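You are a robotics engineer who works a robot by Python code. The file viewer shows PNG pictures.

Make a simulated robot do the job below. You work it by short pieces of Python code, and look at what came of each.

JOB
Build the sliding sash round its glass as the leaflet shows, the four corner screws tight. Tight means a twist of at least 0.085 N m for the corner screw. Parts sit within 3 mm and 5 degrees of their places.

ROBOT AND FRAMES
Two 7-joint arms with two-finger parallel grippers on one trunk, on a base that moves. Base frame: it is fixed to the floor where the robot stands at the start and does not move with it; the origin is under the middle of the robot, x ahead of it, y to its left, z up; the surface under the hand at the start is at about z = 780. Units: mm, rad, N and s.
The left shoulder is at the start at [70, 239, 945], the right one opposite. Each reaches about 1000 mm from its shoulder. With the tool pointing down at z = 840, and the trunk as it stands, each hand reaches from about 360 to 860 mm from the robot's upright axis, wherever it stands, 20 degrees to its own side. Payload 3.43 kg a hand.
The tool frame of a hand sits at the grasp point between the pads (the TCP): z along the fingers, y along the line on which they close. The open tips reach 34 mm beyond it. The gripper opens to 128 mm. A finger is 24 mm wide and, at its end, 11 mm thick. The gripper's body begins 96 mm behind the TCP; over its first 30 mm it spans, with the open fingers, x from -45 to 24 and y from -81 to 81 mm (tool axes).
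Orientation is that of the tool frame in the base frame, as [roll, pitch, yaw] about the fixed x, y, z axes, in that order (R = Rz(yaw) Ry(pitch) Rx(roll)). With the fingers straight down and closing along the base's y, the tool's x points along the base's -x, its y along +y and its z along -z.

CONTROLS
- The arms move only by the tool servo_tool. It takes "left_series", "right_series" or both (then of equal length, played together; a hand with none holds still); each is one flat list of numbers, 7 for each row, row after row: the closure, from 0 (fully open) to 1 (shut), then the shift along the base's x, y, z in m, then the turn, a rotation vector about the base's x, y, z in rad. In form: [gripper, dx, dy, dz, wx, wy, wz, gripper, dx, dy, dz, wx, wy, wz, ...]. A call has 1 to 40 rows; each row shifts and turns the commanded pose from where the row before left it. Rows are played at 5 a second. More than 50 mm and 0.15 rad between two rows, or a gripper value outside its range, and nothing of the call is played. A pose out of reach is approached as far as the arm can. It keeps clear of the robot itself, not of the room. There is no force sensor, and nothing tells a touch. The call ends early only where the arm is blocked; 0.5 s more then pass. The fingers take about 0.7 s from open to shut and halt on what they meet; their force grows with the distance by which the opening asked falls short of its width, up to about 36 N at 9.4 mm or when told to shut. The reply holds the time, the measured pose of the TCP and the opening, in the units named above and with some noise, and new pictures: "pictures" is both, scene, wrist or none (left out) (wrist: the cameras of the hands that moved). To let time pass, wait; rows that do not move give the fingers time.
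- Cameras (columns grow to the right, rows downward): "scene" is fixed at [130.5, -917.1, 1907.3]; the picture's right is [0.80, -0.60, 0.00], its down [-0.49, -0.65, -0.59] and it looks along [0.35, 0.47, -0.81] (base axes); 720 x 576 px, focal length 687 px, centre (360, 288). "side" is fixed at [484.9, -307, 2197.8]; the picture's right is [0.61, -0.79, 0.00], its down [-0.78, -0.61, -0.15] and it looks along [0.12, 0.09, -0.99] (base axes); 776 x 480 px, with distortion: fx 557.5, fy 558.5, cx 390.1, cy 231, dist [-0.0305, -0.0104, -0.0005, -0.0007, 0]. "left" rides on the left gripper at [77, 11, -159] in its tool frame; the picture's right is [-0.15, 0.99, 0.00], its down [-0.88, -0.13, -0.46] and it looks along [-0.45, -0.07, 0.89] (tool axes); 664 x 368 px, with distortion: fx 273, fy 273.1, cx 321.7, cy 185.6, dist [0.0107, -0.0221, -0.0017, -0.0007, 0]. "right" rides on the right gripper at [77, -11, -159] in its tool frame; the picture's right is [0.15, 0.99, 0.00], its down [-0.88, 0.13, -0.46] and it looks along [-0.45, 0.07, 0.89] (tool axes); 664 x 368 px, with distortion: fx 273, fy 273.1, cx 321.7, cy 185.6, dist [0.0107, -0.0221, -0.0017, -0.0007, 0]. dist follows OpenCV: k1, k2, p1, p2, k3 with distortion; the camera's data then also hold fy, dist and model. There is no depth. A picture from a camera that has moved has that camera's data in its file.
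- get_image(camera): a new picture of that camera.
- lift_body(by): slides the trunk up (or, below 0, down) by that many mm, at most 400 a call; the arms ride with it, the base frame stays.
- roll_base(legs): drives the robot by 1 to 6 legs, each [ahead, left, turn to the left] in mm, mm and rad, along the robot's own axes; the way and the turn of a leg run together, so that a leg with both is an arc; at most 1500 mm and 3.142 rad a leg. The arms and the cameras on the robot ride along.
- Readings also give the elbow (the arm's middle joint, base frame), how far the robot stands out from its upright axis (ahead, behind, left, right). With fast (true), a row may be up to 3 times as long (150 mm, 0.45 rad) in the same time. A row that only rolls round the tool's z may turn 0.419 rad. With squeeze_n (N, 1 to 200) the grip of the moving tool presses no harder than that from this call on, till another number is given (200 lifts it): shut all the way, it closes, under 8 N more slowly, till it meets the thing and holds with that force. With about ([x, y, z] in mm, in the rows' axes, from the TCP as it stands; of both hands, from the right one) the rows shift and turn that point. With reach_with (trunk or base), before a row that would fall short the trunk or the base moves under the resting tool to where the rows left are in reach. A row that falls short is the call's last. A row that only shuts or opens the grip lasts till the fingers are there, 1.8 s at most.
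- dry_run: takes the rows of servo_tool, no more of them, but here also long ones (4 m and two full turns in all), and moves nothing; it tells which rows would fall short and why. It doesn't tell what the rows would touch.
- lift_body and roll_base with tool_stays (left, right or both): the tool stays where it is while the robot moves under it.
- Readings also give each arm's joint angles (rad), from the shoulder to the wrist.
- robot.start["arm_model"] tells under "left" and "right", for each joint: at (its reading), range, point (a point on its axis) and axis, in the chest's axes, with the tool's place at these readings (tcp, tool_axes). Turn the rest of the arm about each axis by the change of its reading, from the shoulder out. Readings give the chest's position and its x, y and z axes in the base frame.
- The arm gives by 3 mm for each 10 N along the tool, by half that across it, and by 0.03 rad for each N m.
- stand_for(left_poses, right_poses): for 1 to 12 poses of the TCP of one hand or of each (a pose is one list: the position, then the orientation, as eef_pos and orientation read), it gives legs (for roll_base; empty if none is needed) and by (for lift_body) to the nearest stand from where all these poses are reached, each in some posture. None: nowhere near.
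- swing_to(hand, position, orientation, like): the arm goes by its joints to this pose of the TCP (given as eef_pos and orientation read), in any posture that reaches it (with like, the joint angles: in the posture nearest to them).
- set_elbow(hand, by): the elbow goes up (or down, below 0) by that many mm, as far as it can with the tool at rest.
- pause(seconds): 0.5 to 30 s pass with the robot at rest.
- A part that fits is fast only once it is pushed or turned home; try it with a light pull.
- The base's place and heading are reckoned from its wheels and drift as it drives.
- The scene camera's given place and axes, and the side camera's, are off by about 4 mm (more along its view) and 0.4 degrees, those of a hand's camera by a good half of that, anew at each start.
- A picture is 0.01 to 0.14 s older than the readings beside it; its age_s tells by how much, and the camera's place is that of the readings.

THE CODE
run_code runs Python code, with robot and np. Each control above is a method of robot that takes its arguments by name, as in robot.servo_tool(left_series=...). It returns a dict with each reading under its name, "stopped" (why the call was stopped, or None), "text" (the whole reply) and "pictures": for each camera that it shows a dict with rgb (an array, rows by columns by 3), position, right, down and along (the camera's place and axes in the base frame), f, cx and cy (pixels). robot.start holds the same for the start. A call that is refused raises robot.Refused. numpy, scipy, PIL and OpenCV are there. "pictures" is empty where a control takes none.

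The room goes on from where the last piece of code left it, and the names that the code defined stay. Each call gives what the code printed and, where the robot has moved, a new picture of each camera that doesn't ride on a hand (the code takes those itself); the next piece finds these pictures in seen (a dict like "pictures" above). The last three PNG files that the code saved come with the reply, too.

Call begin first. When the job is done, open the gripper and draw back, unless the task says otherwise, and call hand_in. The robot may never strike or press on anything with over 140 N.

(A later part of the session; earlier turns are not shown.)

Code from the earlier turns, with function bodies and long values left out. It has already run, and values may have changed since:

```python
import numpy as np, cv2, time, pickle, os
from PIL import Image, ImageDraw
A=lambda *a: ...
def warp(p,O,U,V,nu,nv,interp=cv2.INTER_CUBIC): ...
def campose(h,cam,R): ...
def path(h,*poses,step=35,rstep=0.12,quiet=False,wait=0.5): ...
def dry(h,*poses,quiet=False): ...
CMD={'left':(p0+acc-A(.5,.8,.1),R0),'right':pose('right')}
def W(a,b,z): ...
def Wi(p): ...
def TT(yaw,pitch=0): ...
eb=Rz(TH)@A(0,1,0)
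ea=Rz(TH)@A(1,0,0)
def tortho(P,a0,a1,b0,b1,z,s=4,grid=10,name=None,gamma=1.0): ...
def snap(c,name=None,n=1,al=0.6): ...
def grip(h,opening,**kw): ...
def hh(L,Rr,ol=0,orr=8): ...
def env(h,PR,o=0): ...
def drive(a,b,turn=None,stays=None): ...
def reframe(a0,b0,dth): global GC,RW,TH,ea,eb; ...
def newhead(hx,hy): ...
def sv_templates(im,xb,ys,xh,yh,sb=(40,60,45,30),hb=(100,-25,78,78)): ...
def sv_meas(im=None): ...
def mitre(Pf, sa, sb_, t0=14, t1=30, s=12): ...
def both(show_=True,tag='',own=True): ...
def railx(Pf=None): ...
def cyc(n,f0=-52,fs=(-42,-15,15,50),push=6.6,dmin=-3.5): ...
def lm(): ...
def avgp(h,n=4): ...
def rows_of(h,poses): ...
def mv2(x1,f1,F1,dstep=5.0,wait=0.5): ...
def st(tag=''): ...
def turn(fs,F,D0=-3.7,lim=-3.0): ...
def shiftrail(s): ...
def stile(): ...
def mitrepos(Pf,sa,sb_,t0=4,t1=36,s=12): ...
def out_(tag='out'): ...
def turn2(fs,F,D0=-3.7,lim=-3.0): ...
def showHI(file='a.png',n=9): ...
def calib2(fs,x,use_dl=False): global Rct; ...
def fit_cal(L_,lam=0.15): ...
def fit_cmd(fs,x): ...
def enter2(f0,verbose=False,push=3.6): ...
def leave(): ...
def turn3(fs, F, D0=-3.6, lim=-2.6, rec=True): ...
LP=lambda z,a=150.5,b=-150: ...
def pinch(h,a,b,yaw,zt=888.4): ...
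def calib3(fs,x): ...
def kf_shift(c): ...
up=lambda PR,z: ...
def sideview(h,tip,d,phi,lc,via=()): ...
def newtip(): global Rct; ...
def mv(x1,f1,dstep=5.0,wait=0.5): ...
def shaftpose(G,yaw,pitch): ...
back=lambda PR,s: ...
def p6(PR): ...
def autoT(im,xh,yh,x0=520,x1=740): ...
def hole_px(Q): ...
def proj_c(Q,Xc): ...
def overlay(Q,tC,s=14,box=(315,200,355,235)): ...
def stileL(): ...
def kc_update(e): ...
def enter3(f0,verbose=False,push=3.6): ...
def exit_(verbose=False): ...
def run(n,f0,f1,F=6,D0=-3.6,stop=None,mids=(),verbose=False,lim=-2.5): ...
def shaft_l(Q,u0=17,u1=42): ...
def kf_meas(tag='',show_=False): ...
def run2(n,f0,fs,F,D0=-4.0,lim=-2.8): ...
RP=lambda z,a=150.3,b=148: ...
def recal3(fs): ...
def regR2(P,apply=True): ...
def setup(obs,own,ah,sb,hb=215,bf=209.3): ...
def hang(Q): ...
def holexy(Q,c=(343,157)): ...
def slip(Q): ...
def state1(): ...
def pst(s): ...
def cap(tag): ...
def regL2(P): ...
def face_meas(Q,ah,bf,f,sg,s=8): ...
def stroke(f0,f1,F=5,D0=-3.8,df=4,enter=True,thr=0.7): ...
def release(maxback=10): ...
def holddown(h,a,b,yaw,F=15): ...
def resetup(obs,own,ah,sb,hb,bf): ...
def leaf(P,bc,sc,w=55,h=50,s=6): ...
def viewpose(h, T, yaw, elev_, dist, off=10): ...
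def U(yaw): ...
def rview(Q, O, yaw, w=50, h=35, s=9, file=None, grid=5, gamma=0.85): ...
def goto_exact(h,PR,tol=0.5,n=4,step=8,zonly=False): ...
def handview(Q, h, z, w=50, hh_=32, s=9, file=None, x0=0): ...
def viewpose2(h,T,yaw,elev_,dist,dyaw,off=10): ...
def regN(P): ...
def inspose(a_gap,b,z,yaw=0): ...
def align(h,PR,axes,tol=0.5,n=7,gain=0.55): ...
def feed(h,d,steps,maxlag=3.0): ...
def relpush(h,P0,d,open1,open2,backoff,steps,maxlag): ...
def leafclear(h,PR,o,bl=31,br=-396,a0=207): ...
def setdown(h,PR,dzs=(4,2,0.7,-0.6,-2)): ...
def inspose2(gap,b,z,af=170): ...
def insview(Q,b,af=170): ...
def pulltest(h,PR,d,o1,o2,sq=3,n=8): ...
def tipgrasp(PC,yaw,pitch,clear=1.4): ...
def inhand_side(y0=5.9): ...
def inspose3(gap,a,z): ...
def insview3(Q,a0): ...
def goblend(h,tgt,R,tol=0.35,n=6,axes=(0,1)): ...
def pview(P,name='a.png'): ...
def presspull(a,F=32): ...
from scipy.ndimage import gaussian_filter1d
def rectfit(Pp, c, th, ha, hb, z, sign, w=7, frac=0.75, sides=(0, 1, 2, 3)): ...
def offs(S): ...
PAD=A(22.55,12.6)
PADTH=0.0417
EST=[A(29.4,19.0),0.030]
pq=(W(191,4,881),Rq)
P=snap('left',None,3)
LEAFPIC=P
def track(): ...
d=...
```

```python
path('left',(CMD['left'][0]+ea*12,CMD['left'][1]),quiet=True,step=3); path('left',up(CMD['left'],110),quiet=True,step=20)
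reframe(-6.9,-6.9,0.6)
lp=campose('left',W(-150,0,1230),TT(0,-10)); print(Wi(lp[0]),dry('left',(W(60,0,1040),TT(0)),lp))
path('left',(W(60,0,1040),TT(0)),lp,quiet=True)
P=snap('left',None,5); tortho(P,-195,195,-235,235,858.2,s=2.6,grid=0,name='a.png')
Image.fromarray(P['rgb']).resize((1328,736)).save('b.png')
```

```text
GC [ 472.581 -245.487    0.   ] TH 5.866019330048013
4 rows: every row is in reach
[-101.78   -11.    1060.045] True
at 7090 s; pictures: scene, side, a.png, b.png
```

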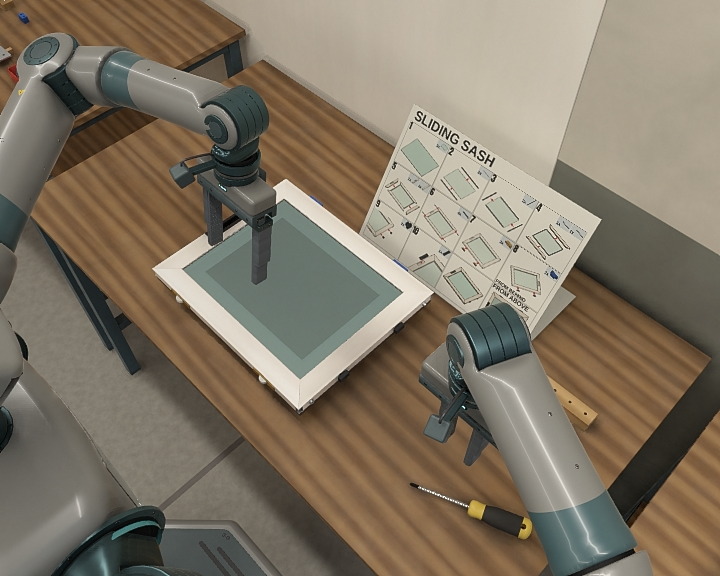

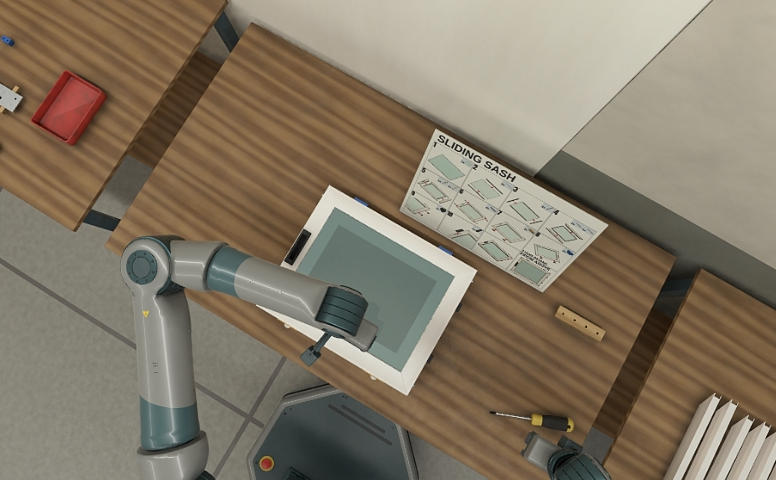

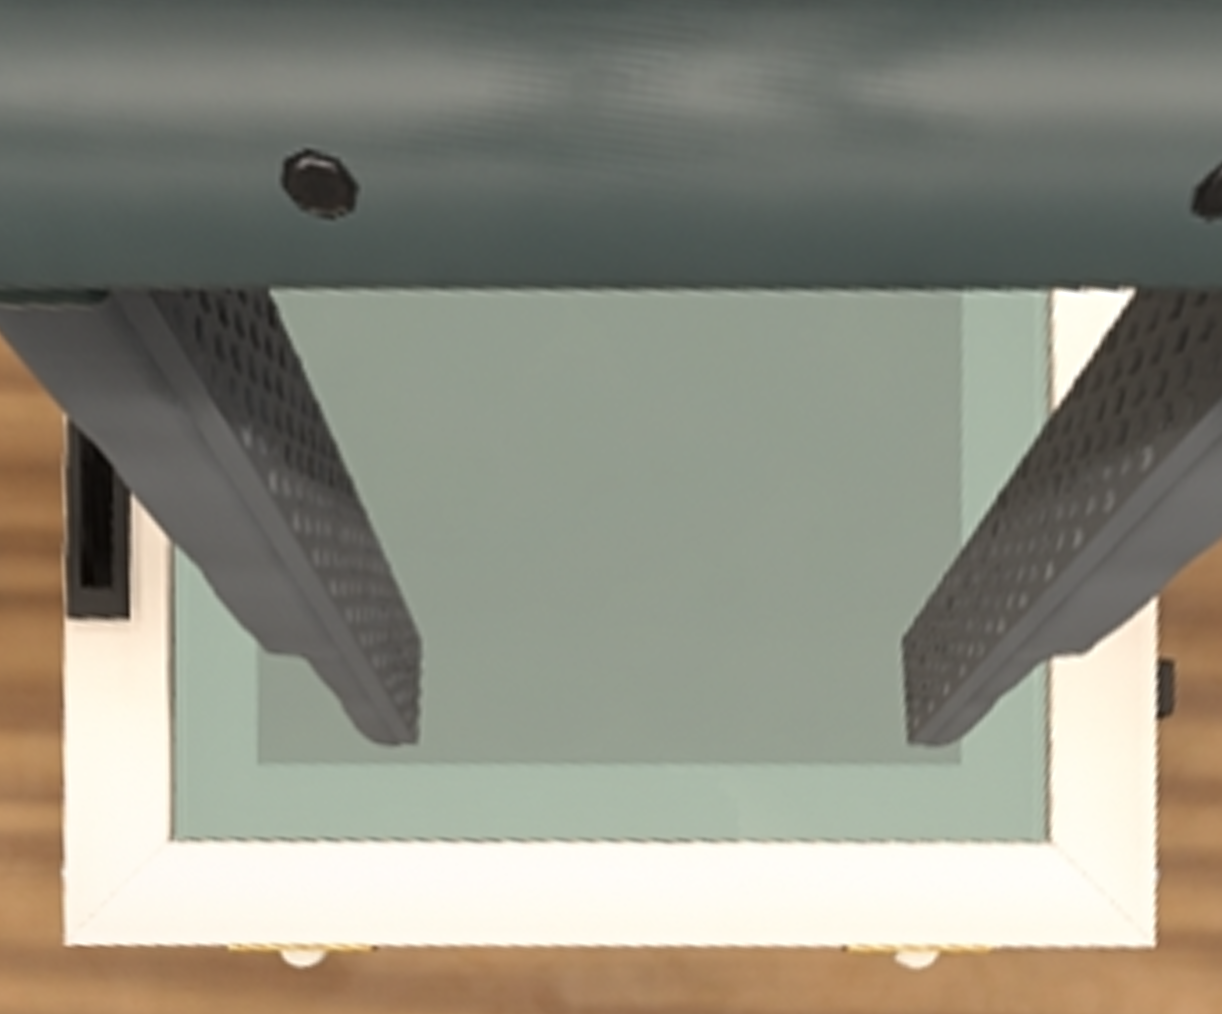

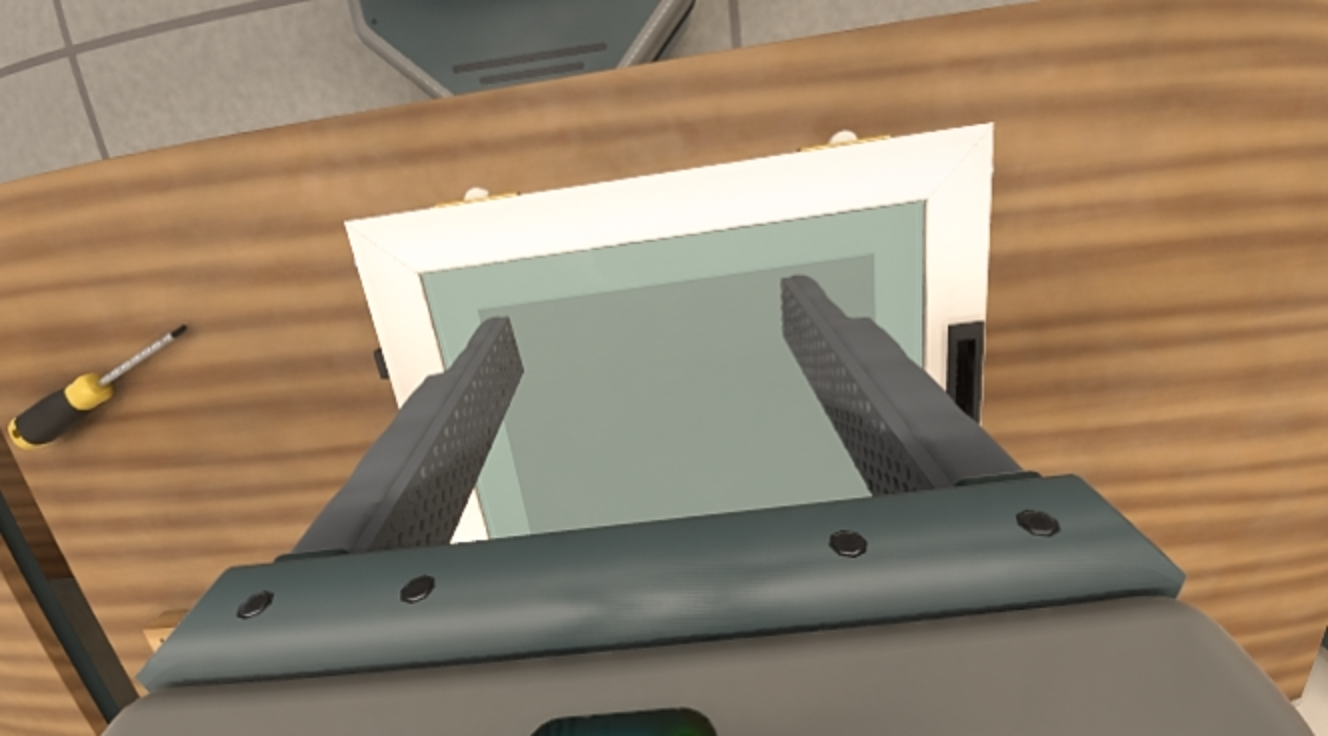

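```python
lp=campose('left',W(110,0,1200),TT(0,-8)); print(Wi(lp[0]),leafclear('left',lp,100),dry('left',lp))
grip('left',0)
path('left',lp,quiet=True)
P=snap('left',None,5); tortho(P,40,200,-235,235,858.2,s=2.8,grid=0,name='a.png',gamma=1.3)
lp2=viewpose('left',W(290,-180,900),0,35,380,off=2); print(Wi(lp2[0]),env('left',lp2),hh(lp2,CMD['right'],0,34),dry('left',lp2))
if min(env('left',lp2).values())>50 and hh(lp2,CMD['right'],0,34)>50:
    path('left',lp2,quiet=True); P2=snap('left',None,6)
    Image.fromarray(P2['rgb']).rotate(180).resize((1660,920),Image.BICUBIC).save('b.png')
```

```text
3 rows: every row is in reach
[ 164.122  -11.    1031.831] (140.2, 248) True
left opening 0.0
3 rows: every row is in reach
[ 152.045 -191.    1083.765] {'table': 274, 'sash': 196, 'block': 327, 'leaf': 169} 111.6 True
at 7098 s; pictures: scene, side, a.png, b.png
```

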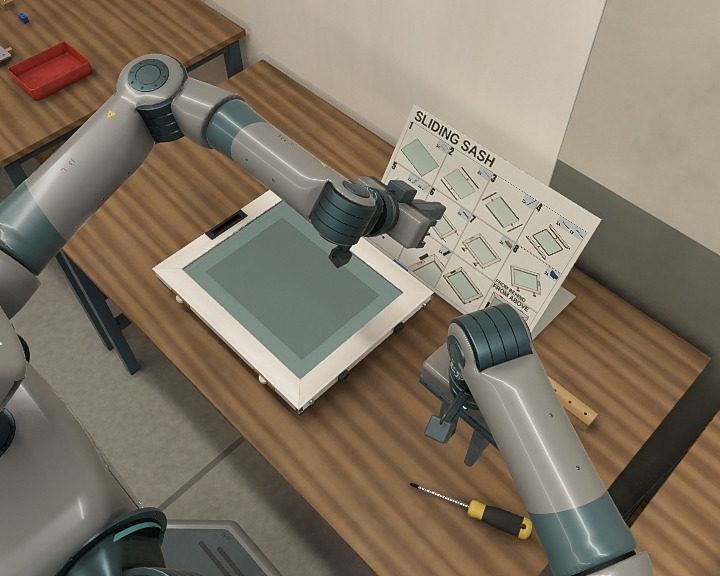

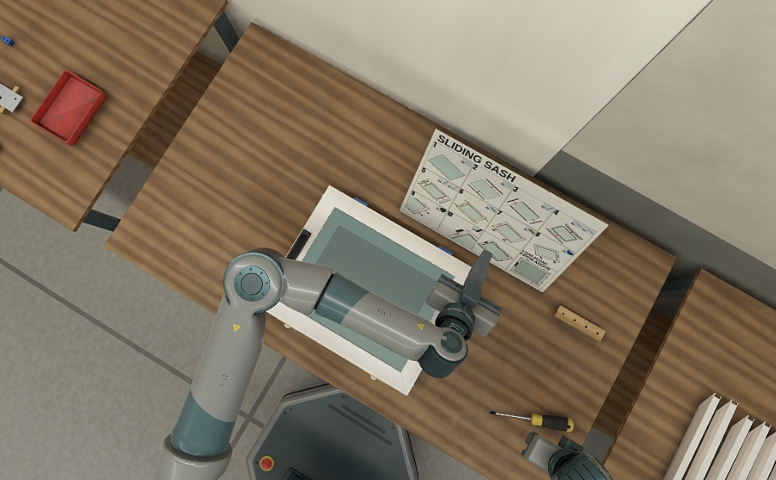

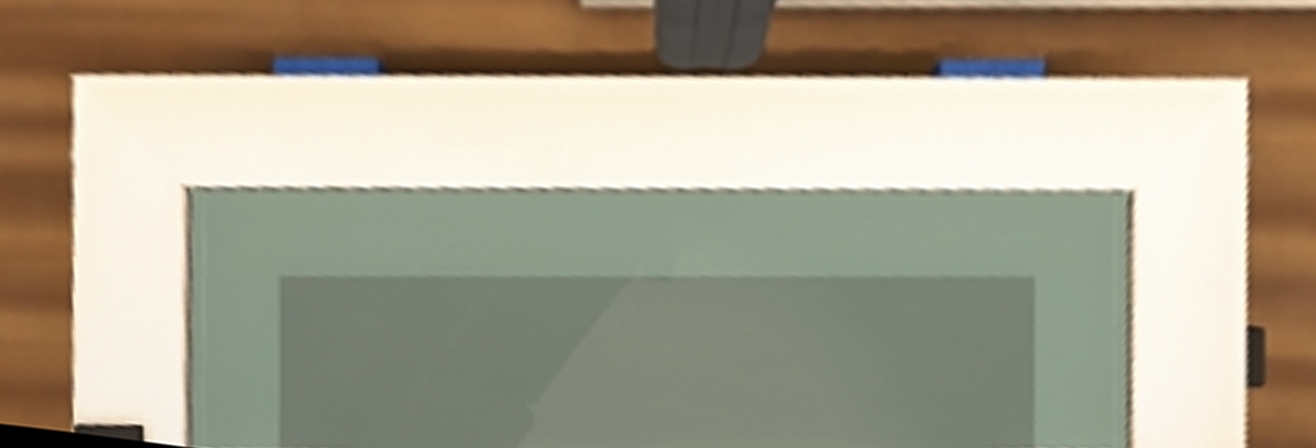

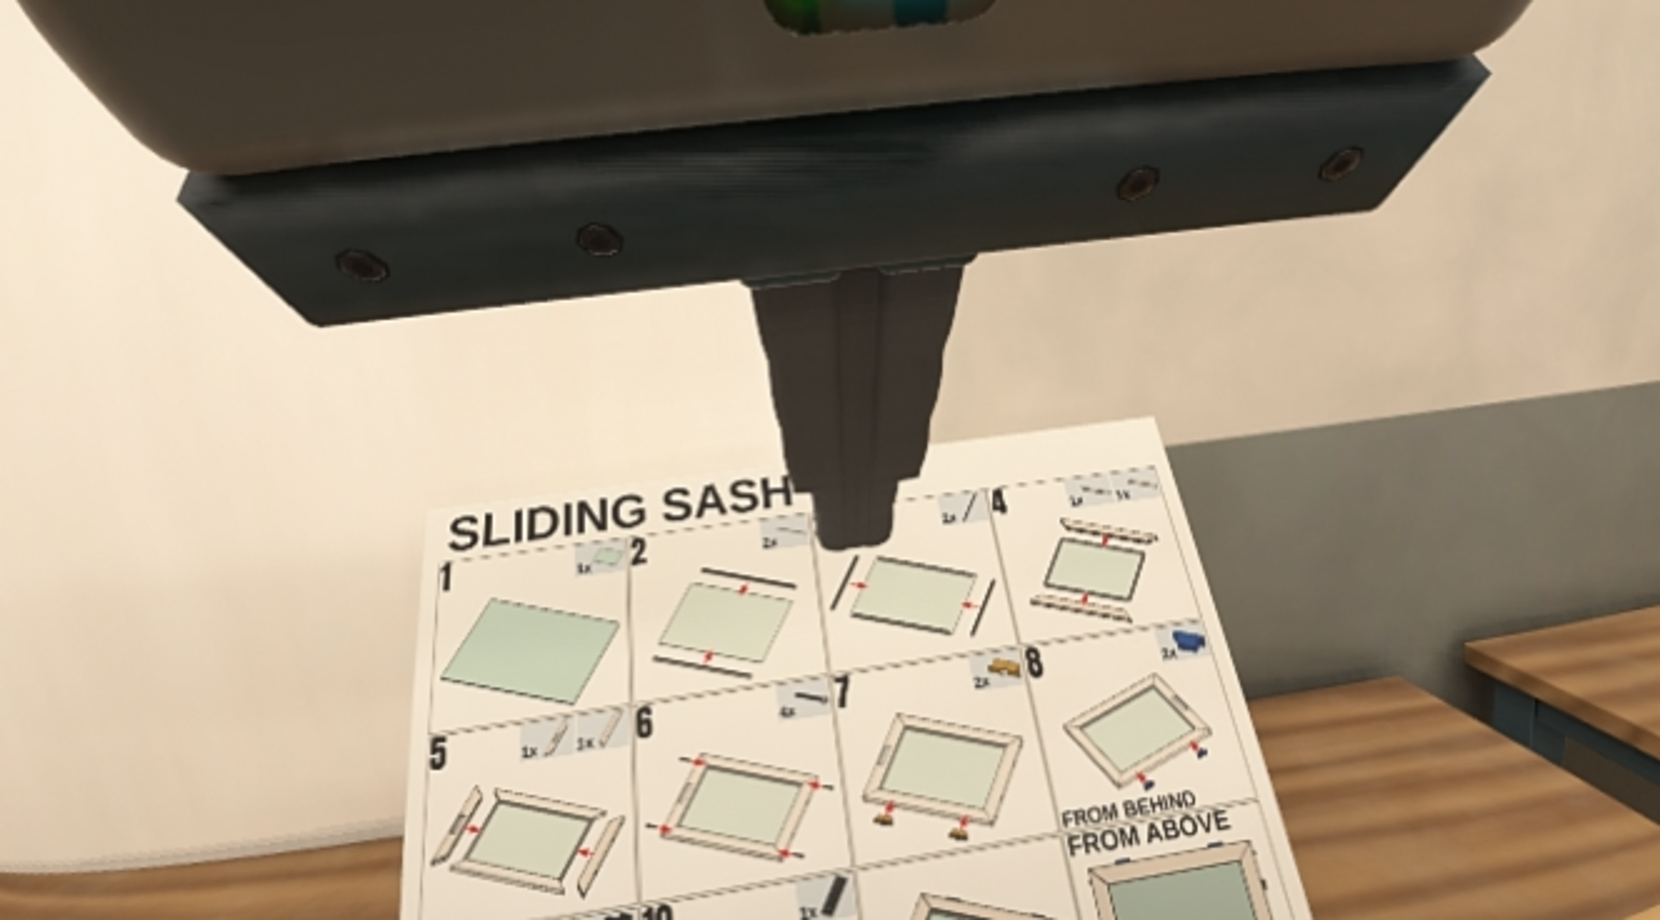

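```python
path('left',(W(0,-40,1080),TT(0,20)),(W(-200,300,1080),TT(0)),quiet=True)
path('right',(W(-200,-560,1080),TT(0)),quiet=True)
grip('left',128); grip('right',128)
drive(-730,-185)
S=snap('side',None,5); C=snap('scene',None,3)
Image.fromarray(np.vstack([robot.start['pictures']['side']['rgb'],S['rgb']])).resize((1164,1440),Image.BICUBIC).save('a.png')
Image.fromarray(np.hstack([robot.start['pictures']['scene']['rgb'],C['rgb']])).save('b.png')
pad=rectfit(S,(29,19),0.03,98.5,138.4,847.5,-1,w=9); fr=rectfit(S,pad[0],pad[1],170,209,858.2,1,w=8,frac=0.6); fi=rectfit(S,pad[0],pad[1],130,169,858.2,-1)
for x in (pad,fr,fi): print(x[0].round(2),round(np.degrees(x[1]),2),np.round(x[2:],2))
```

```text
left opening 127.8
right opening 127.4
drive None [-732.8 -184.7   -0.9] L [-352.  294. 1079.] R [-355. -572. 1077.]
[29.71 19.25] 1.76 [ 98.57 138.37   0.05]
[29.9  18.53] 1.66 [169.62 208.55   0.08]
[29.67 18.56] 1.66 [130.07 168.72   0.06]
at 7112 s; pictures: scene, side, a.png, b.png
```

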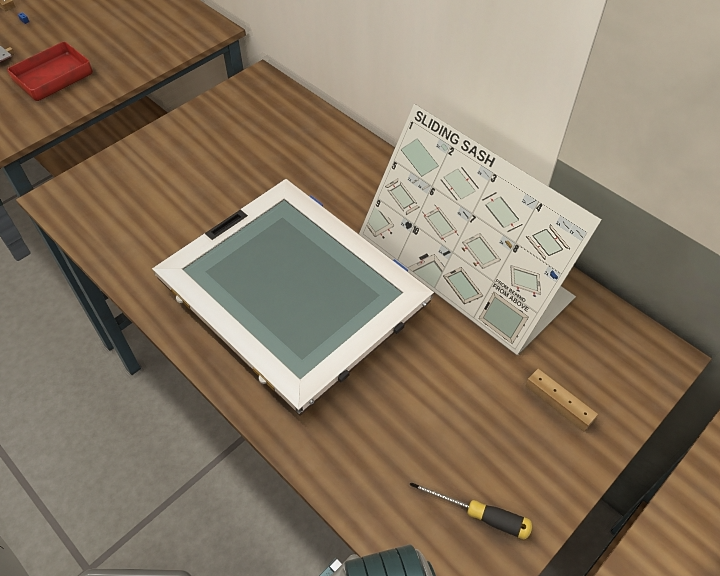

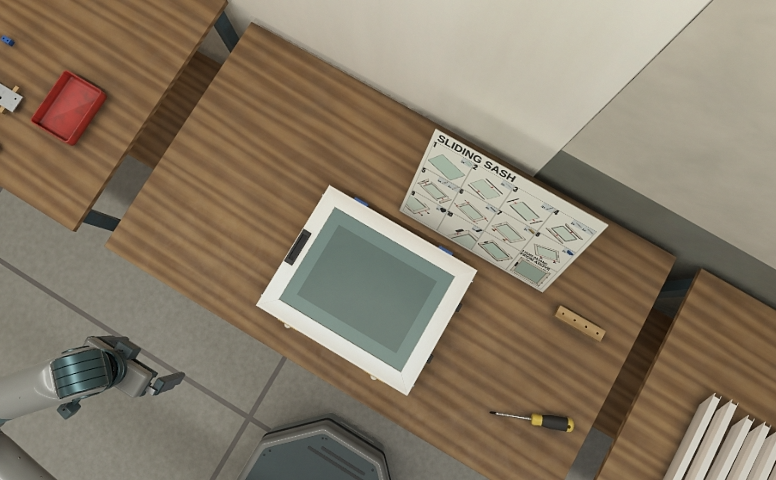

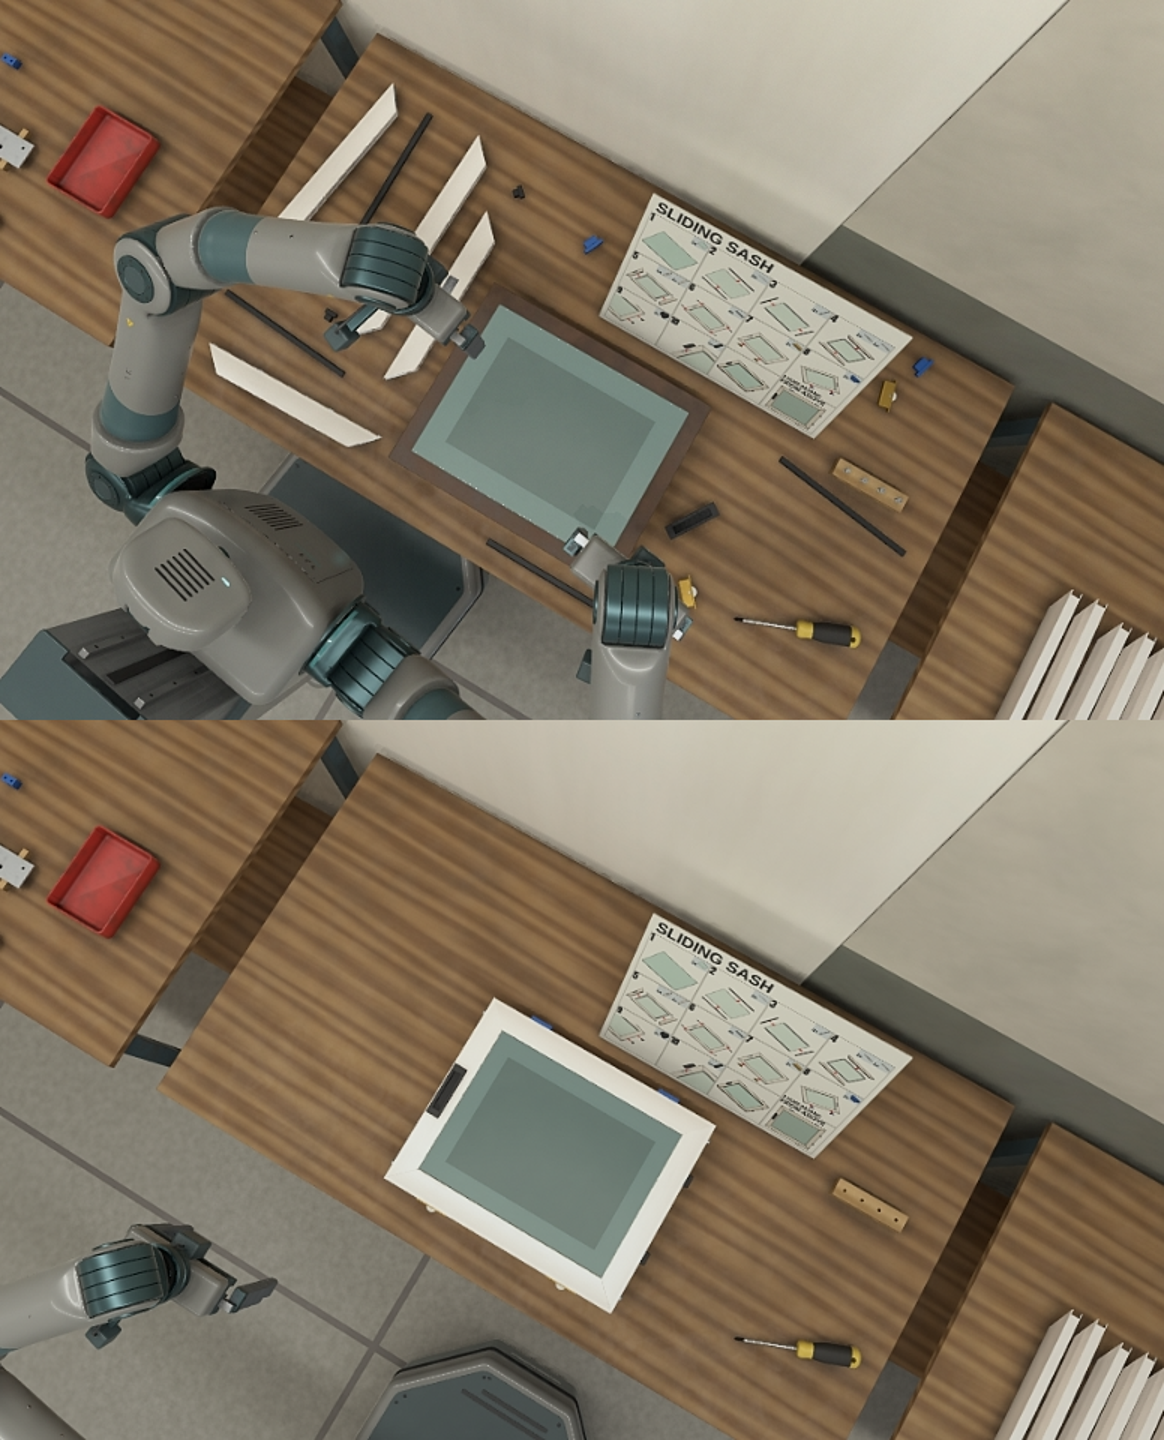

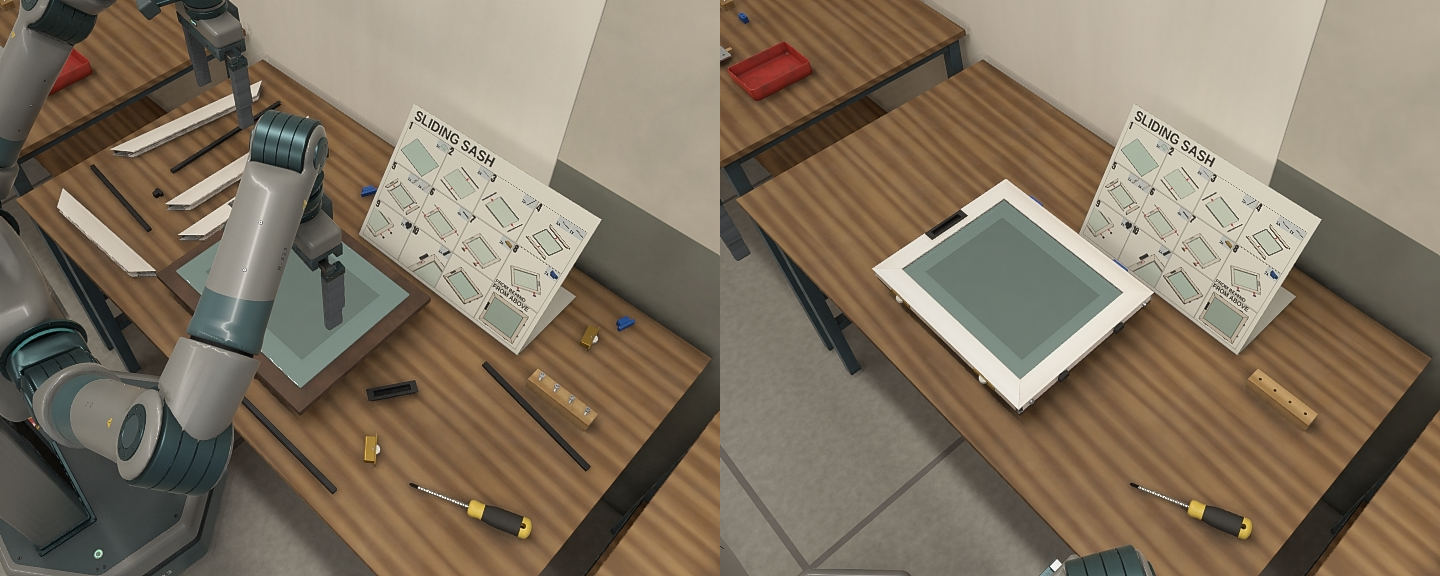

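Request:
hand_in()

```text
Handed in.
```

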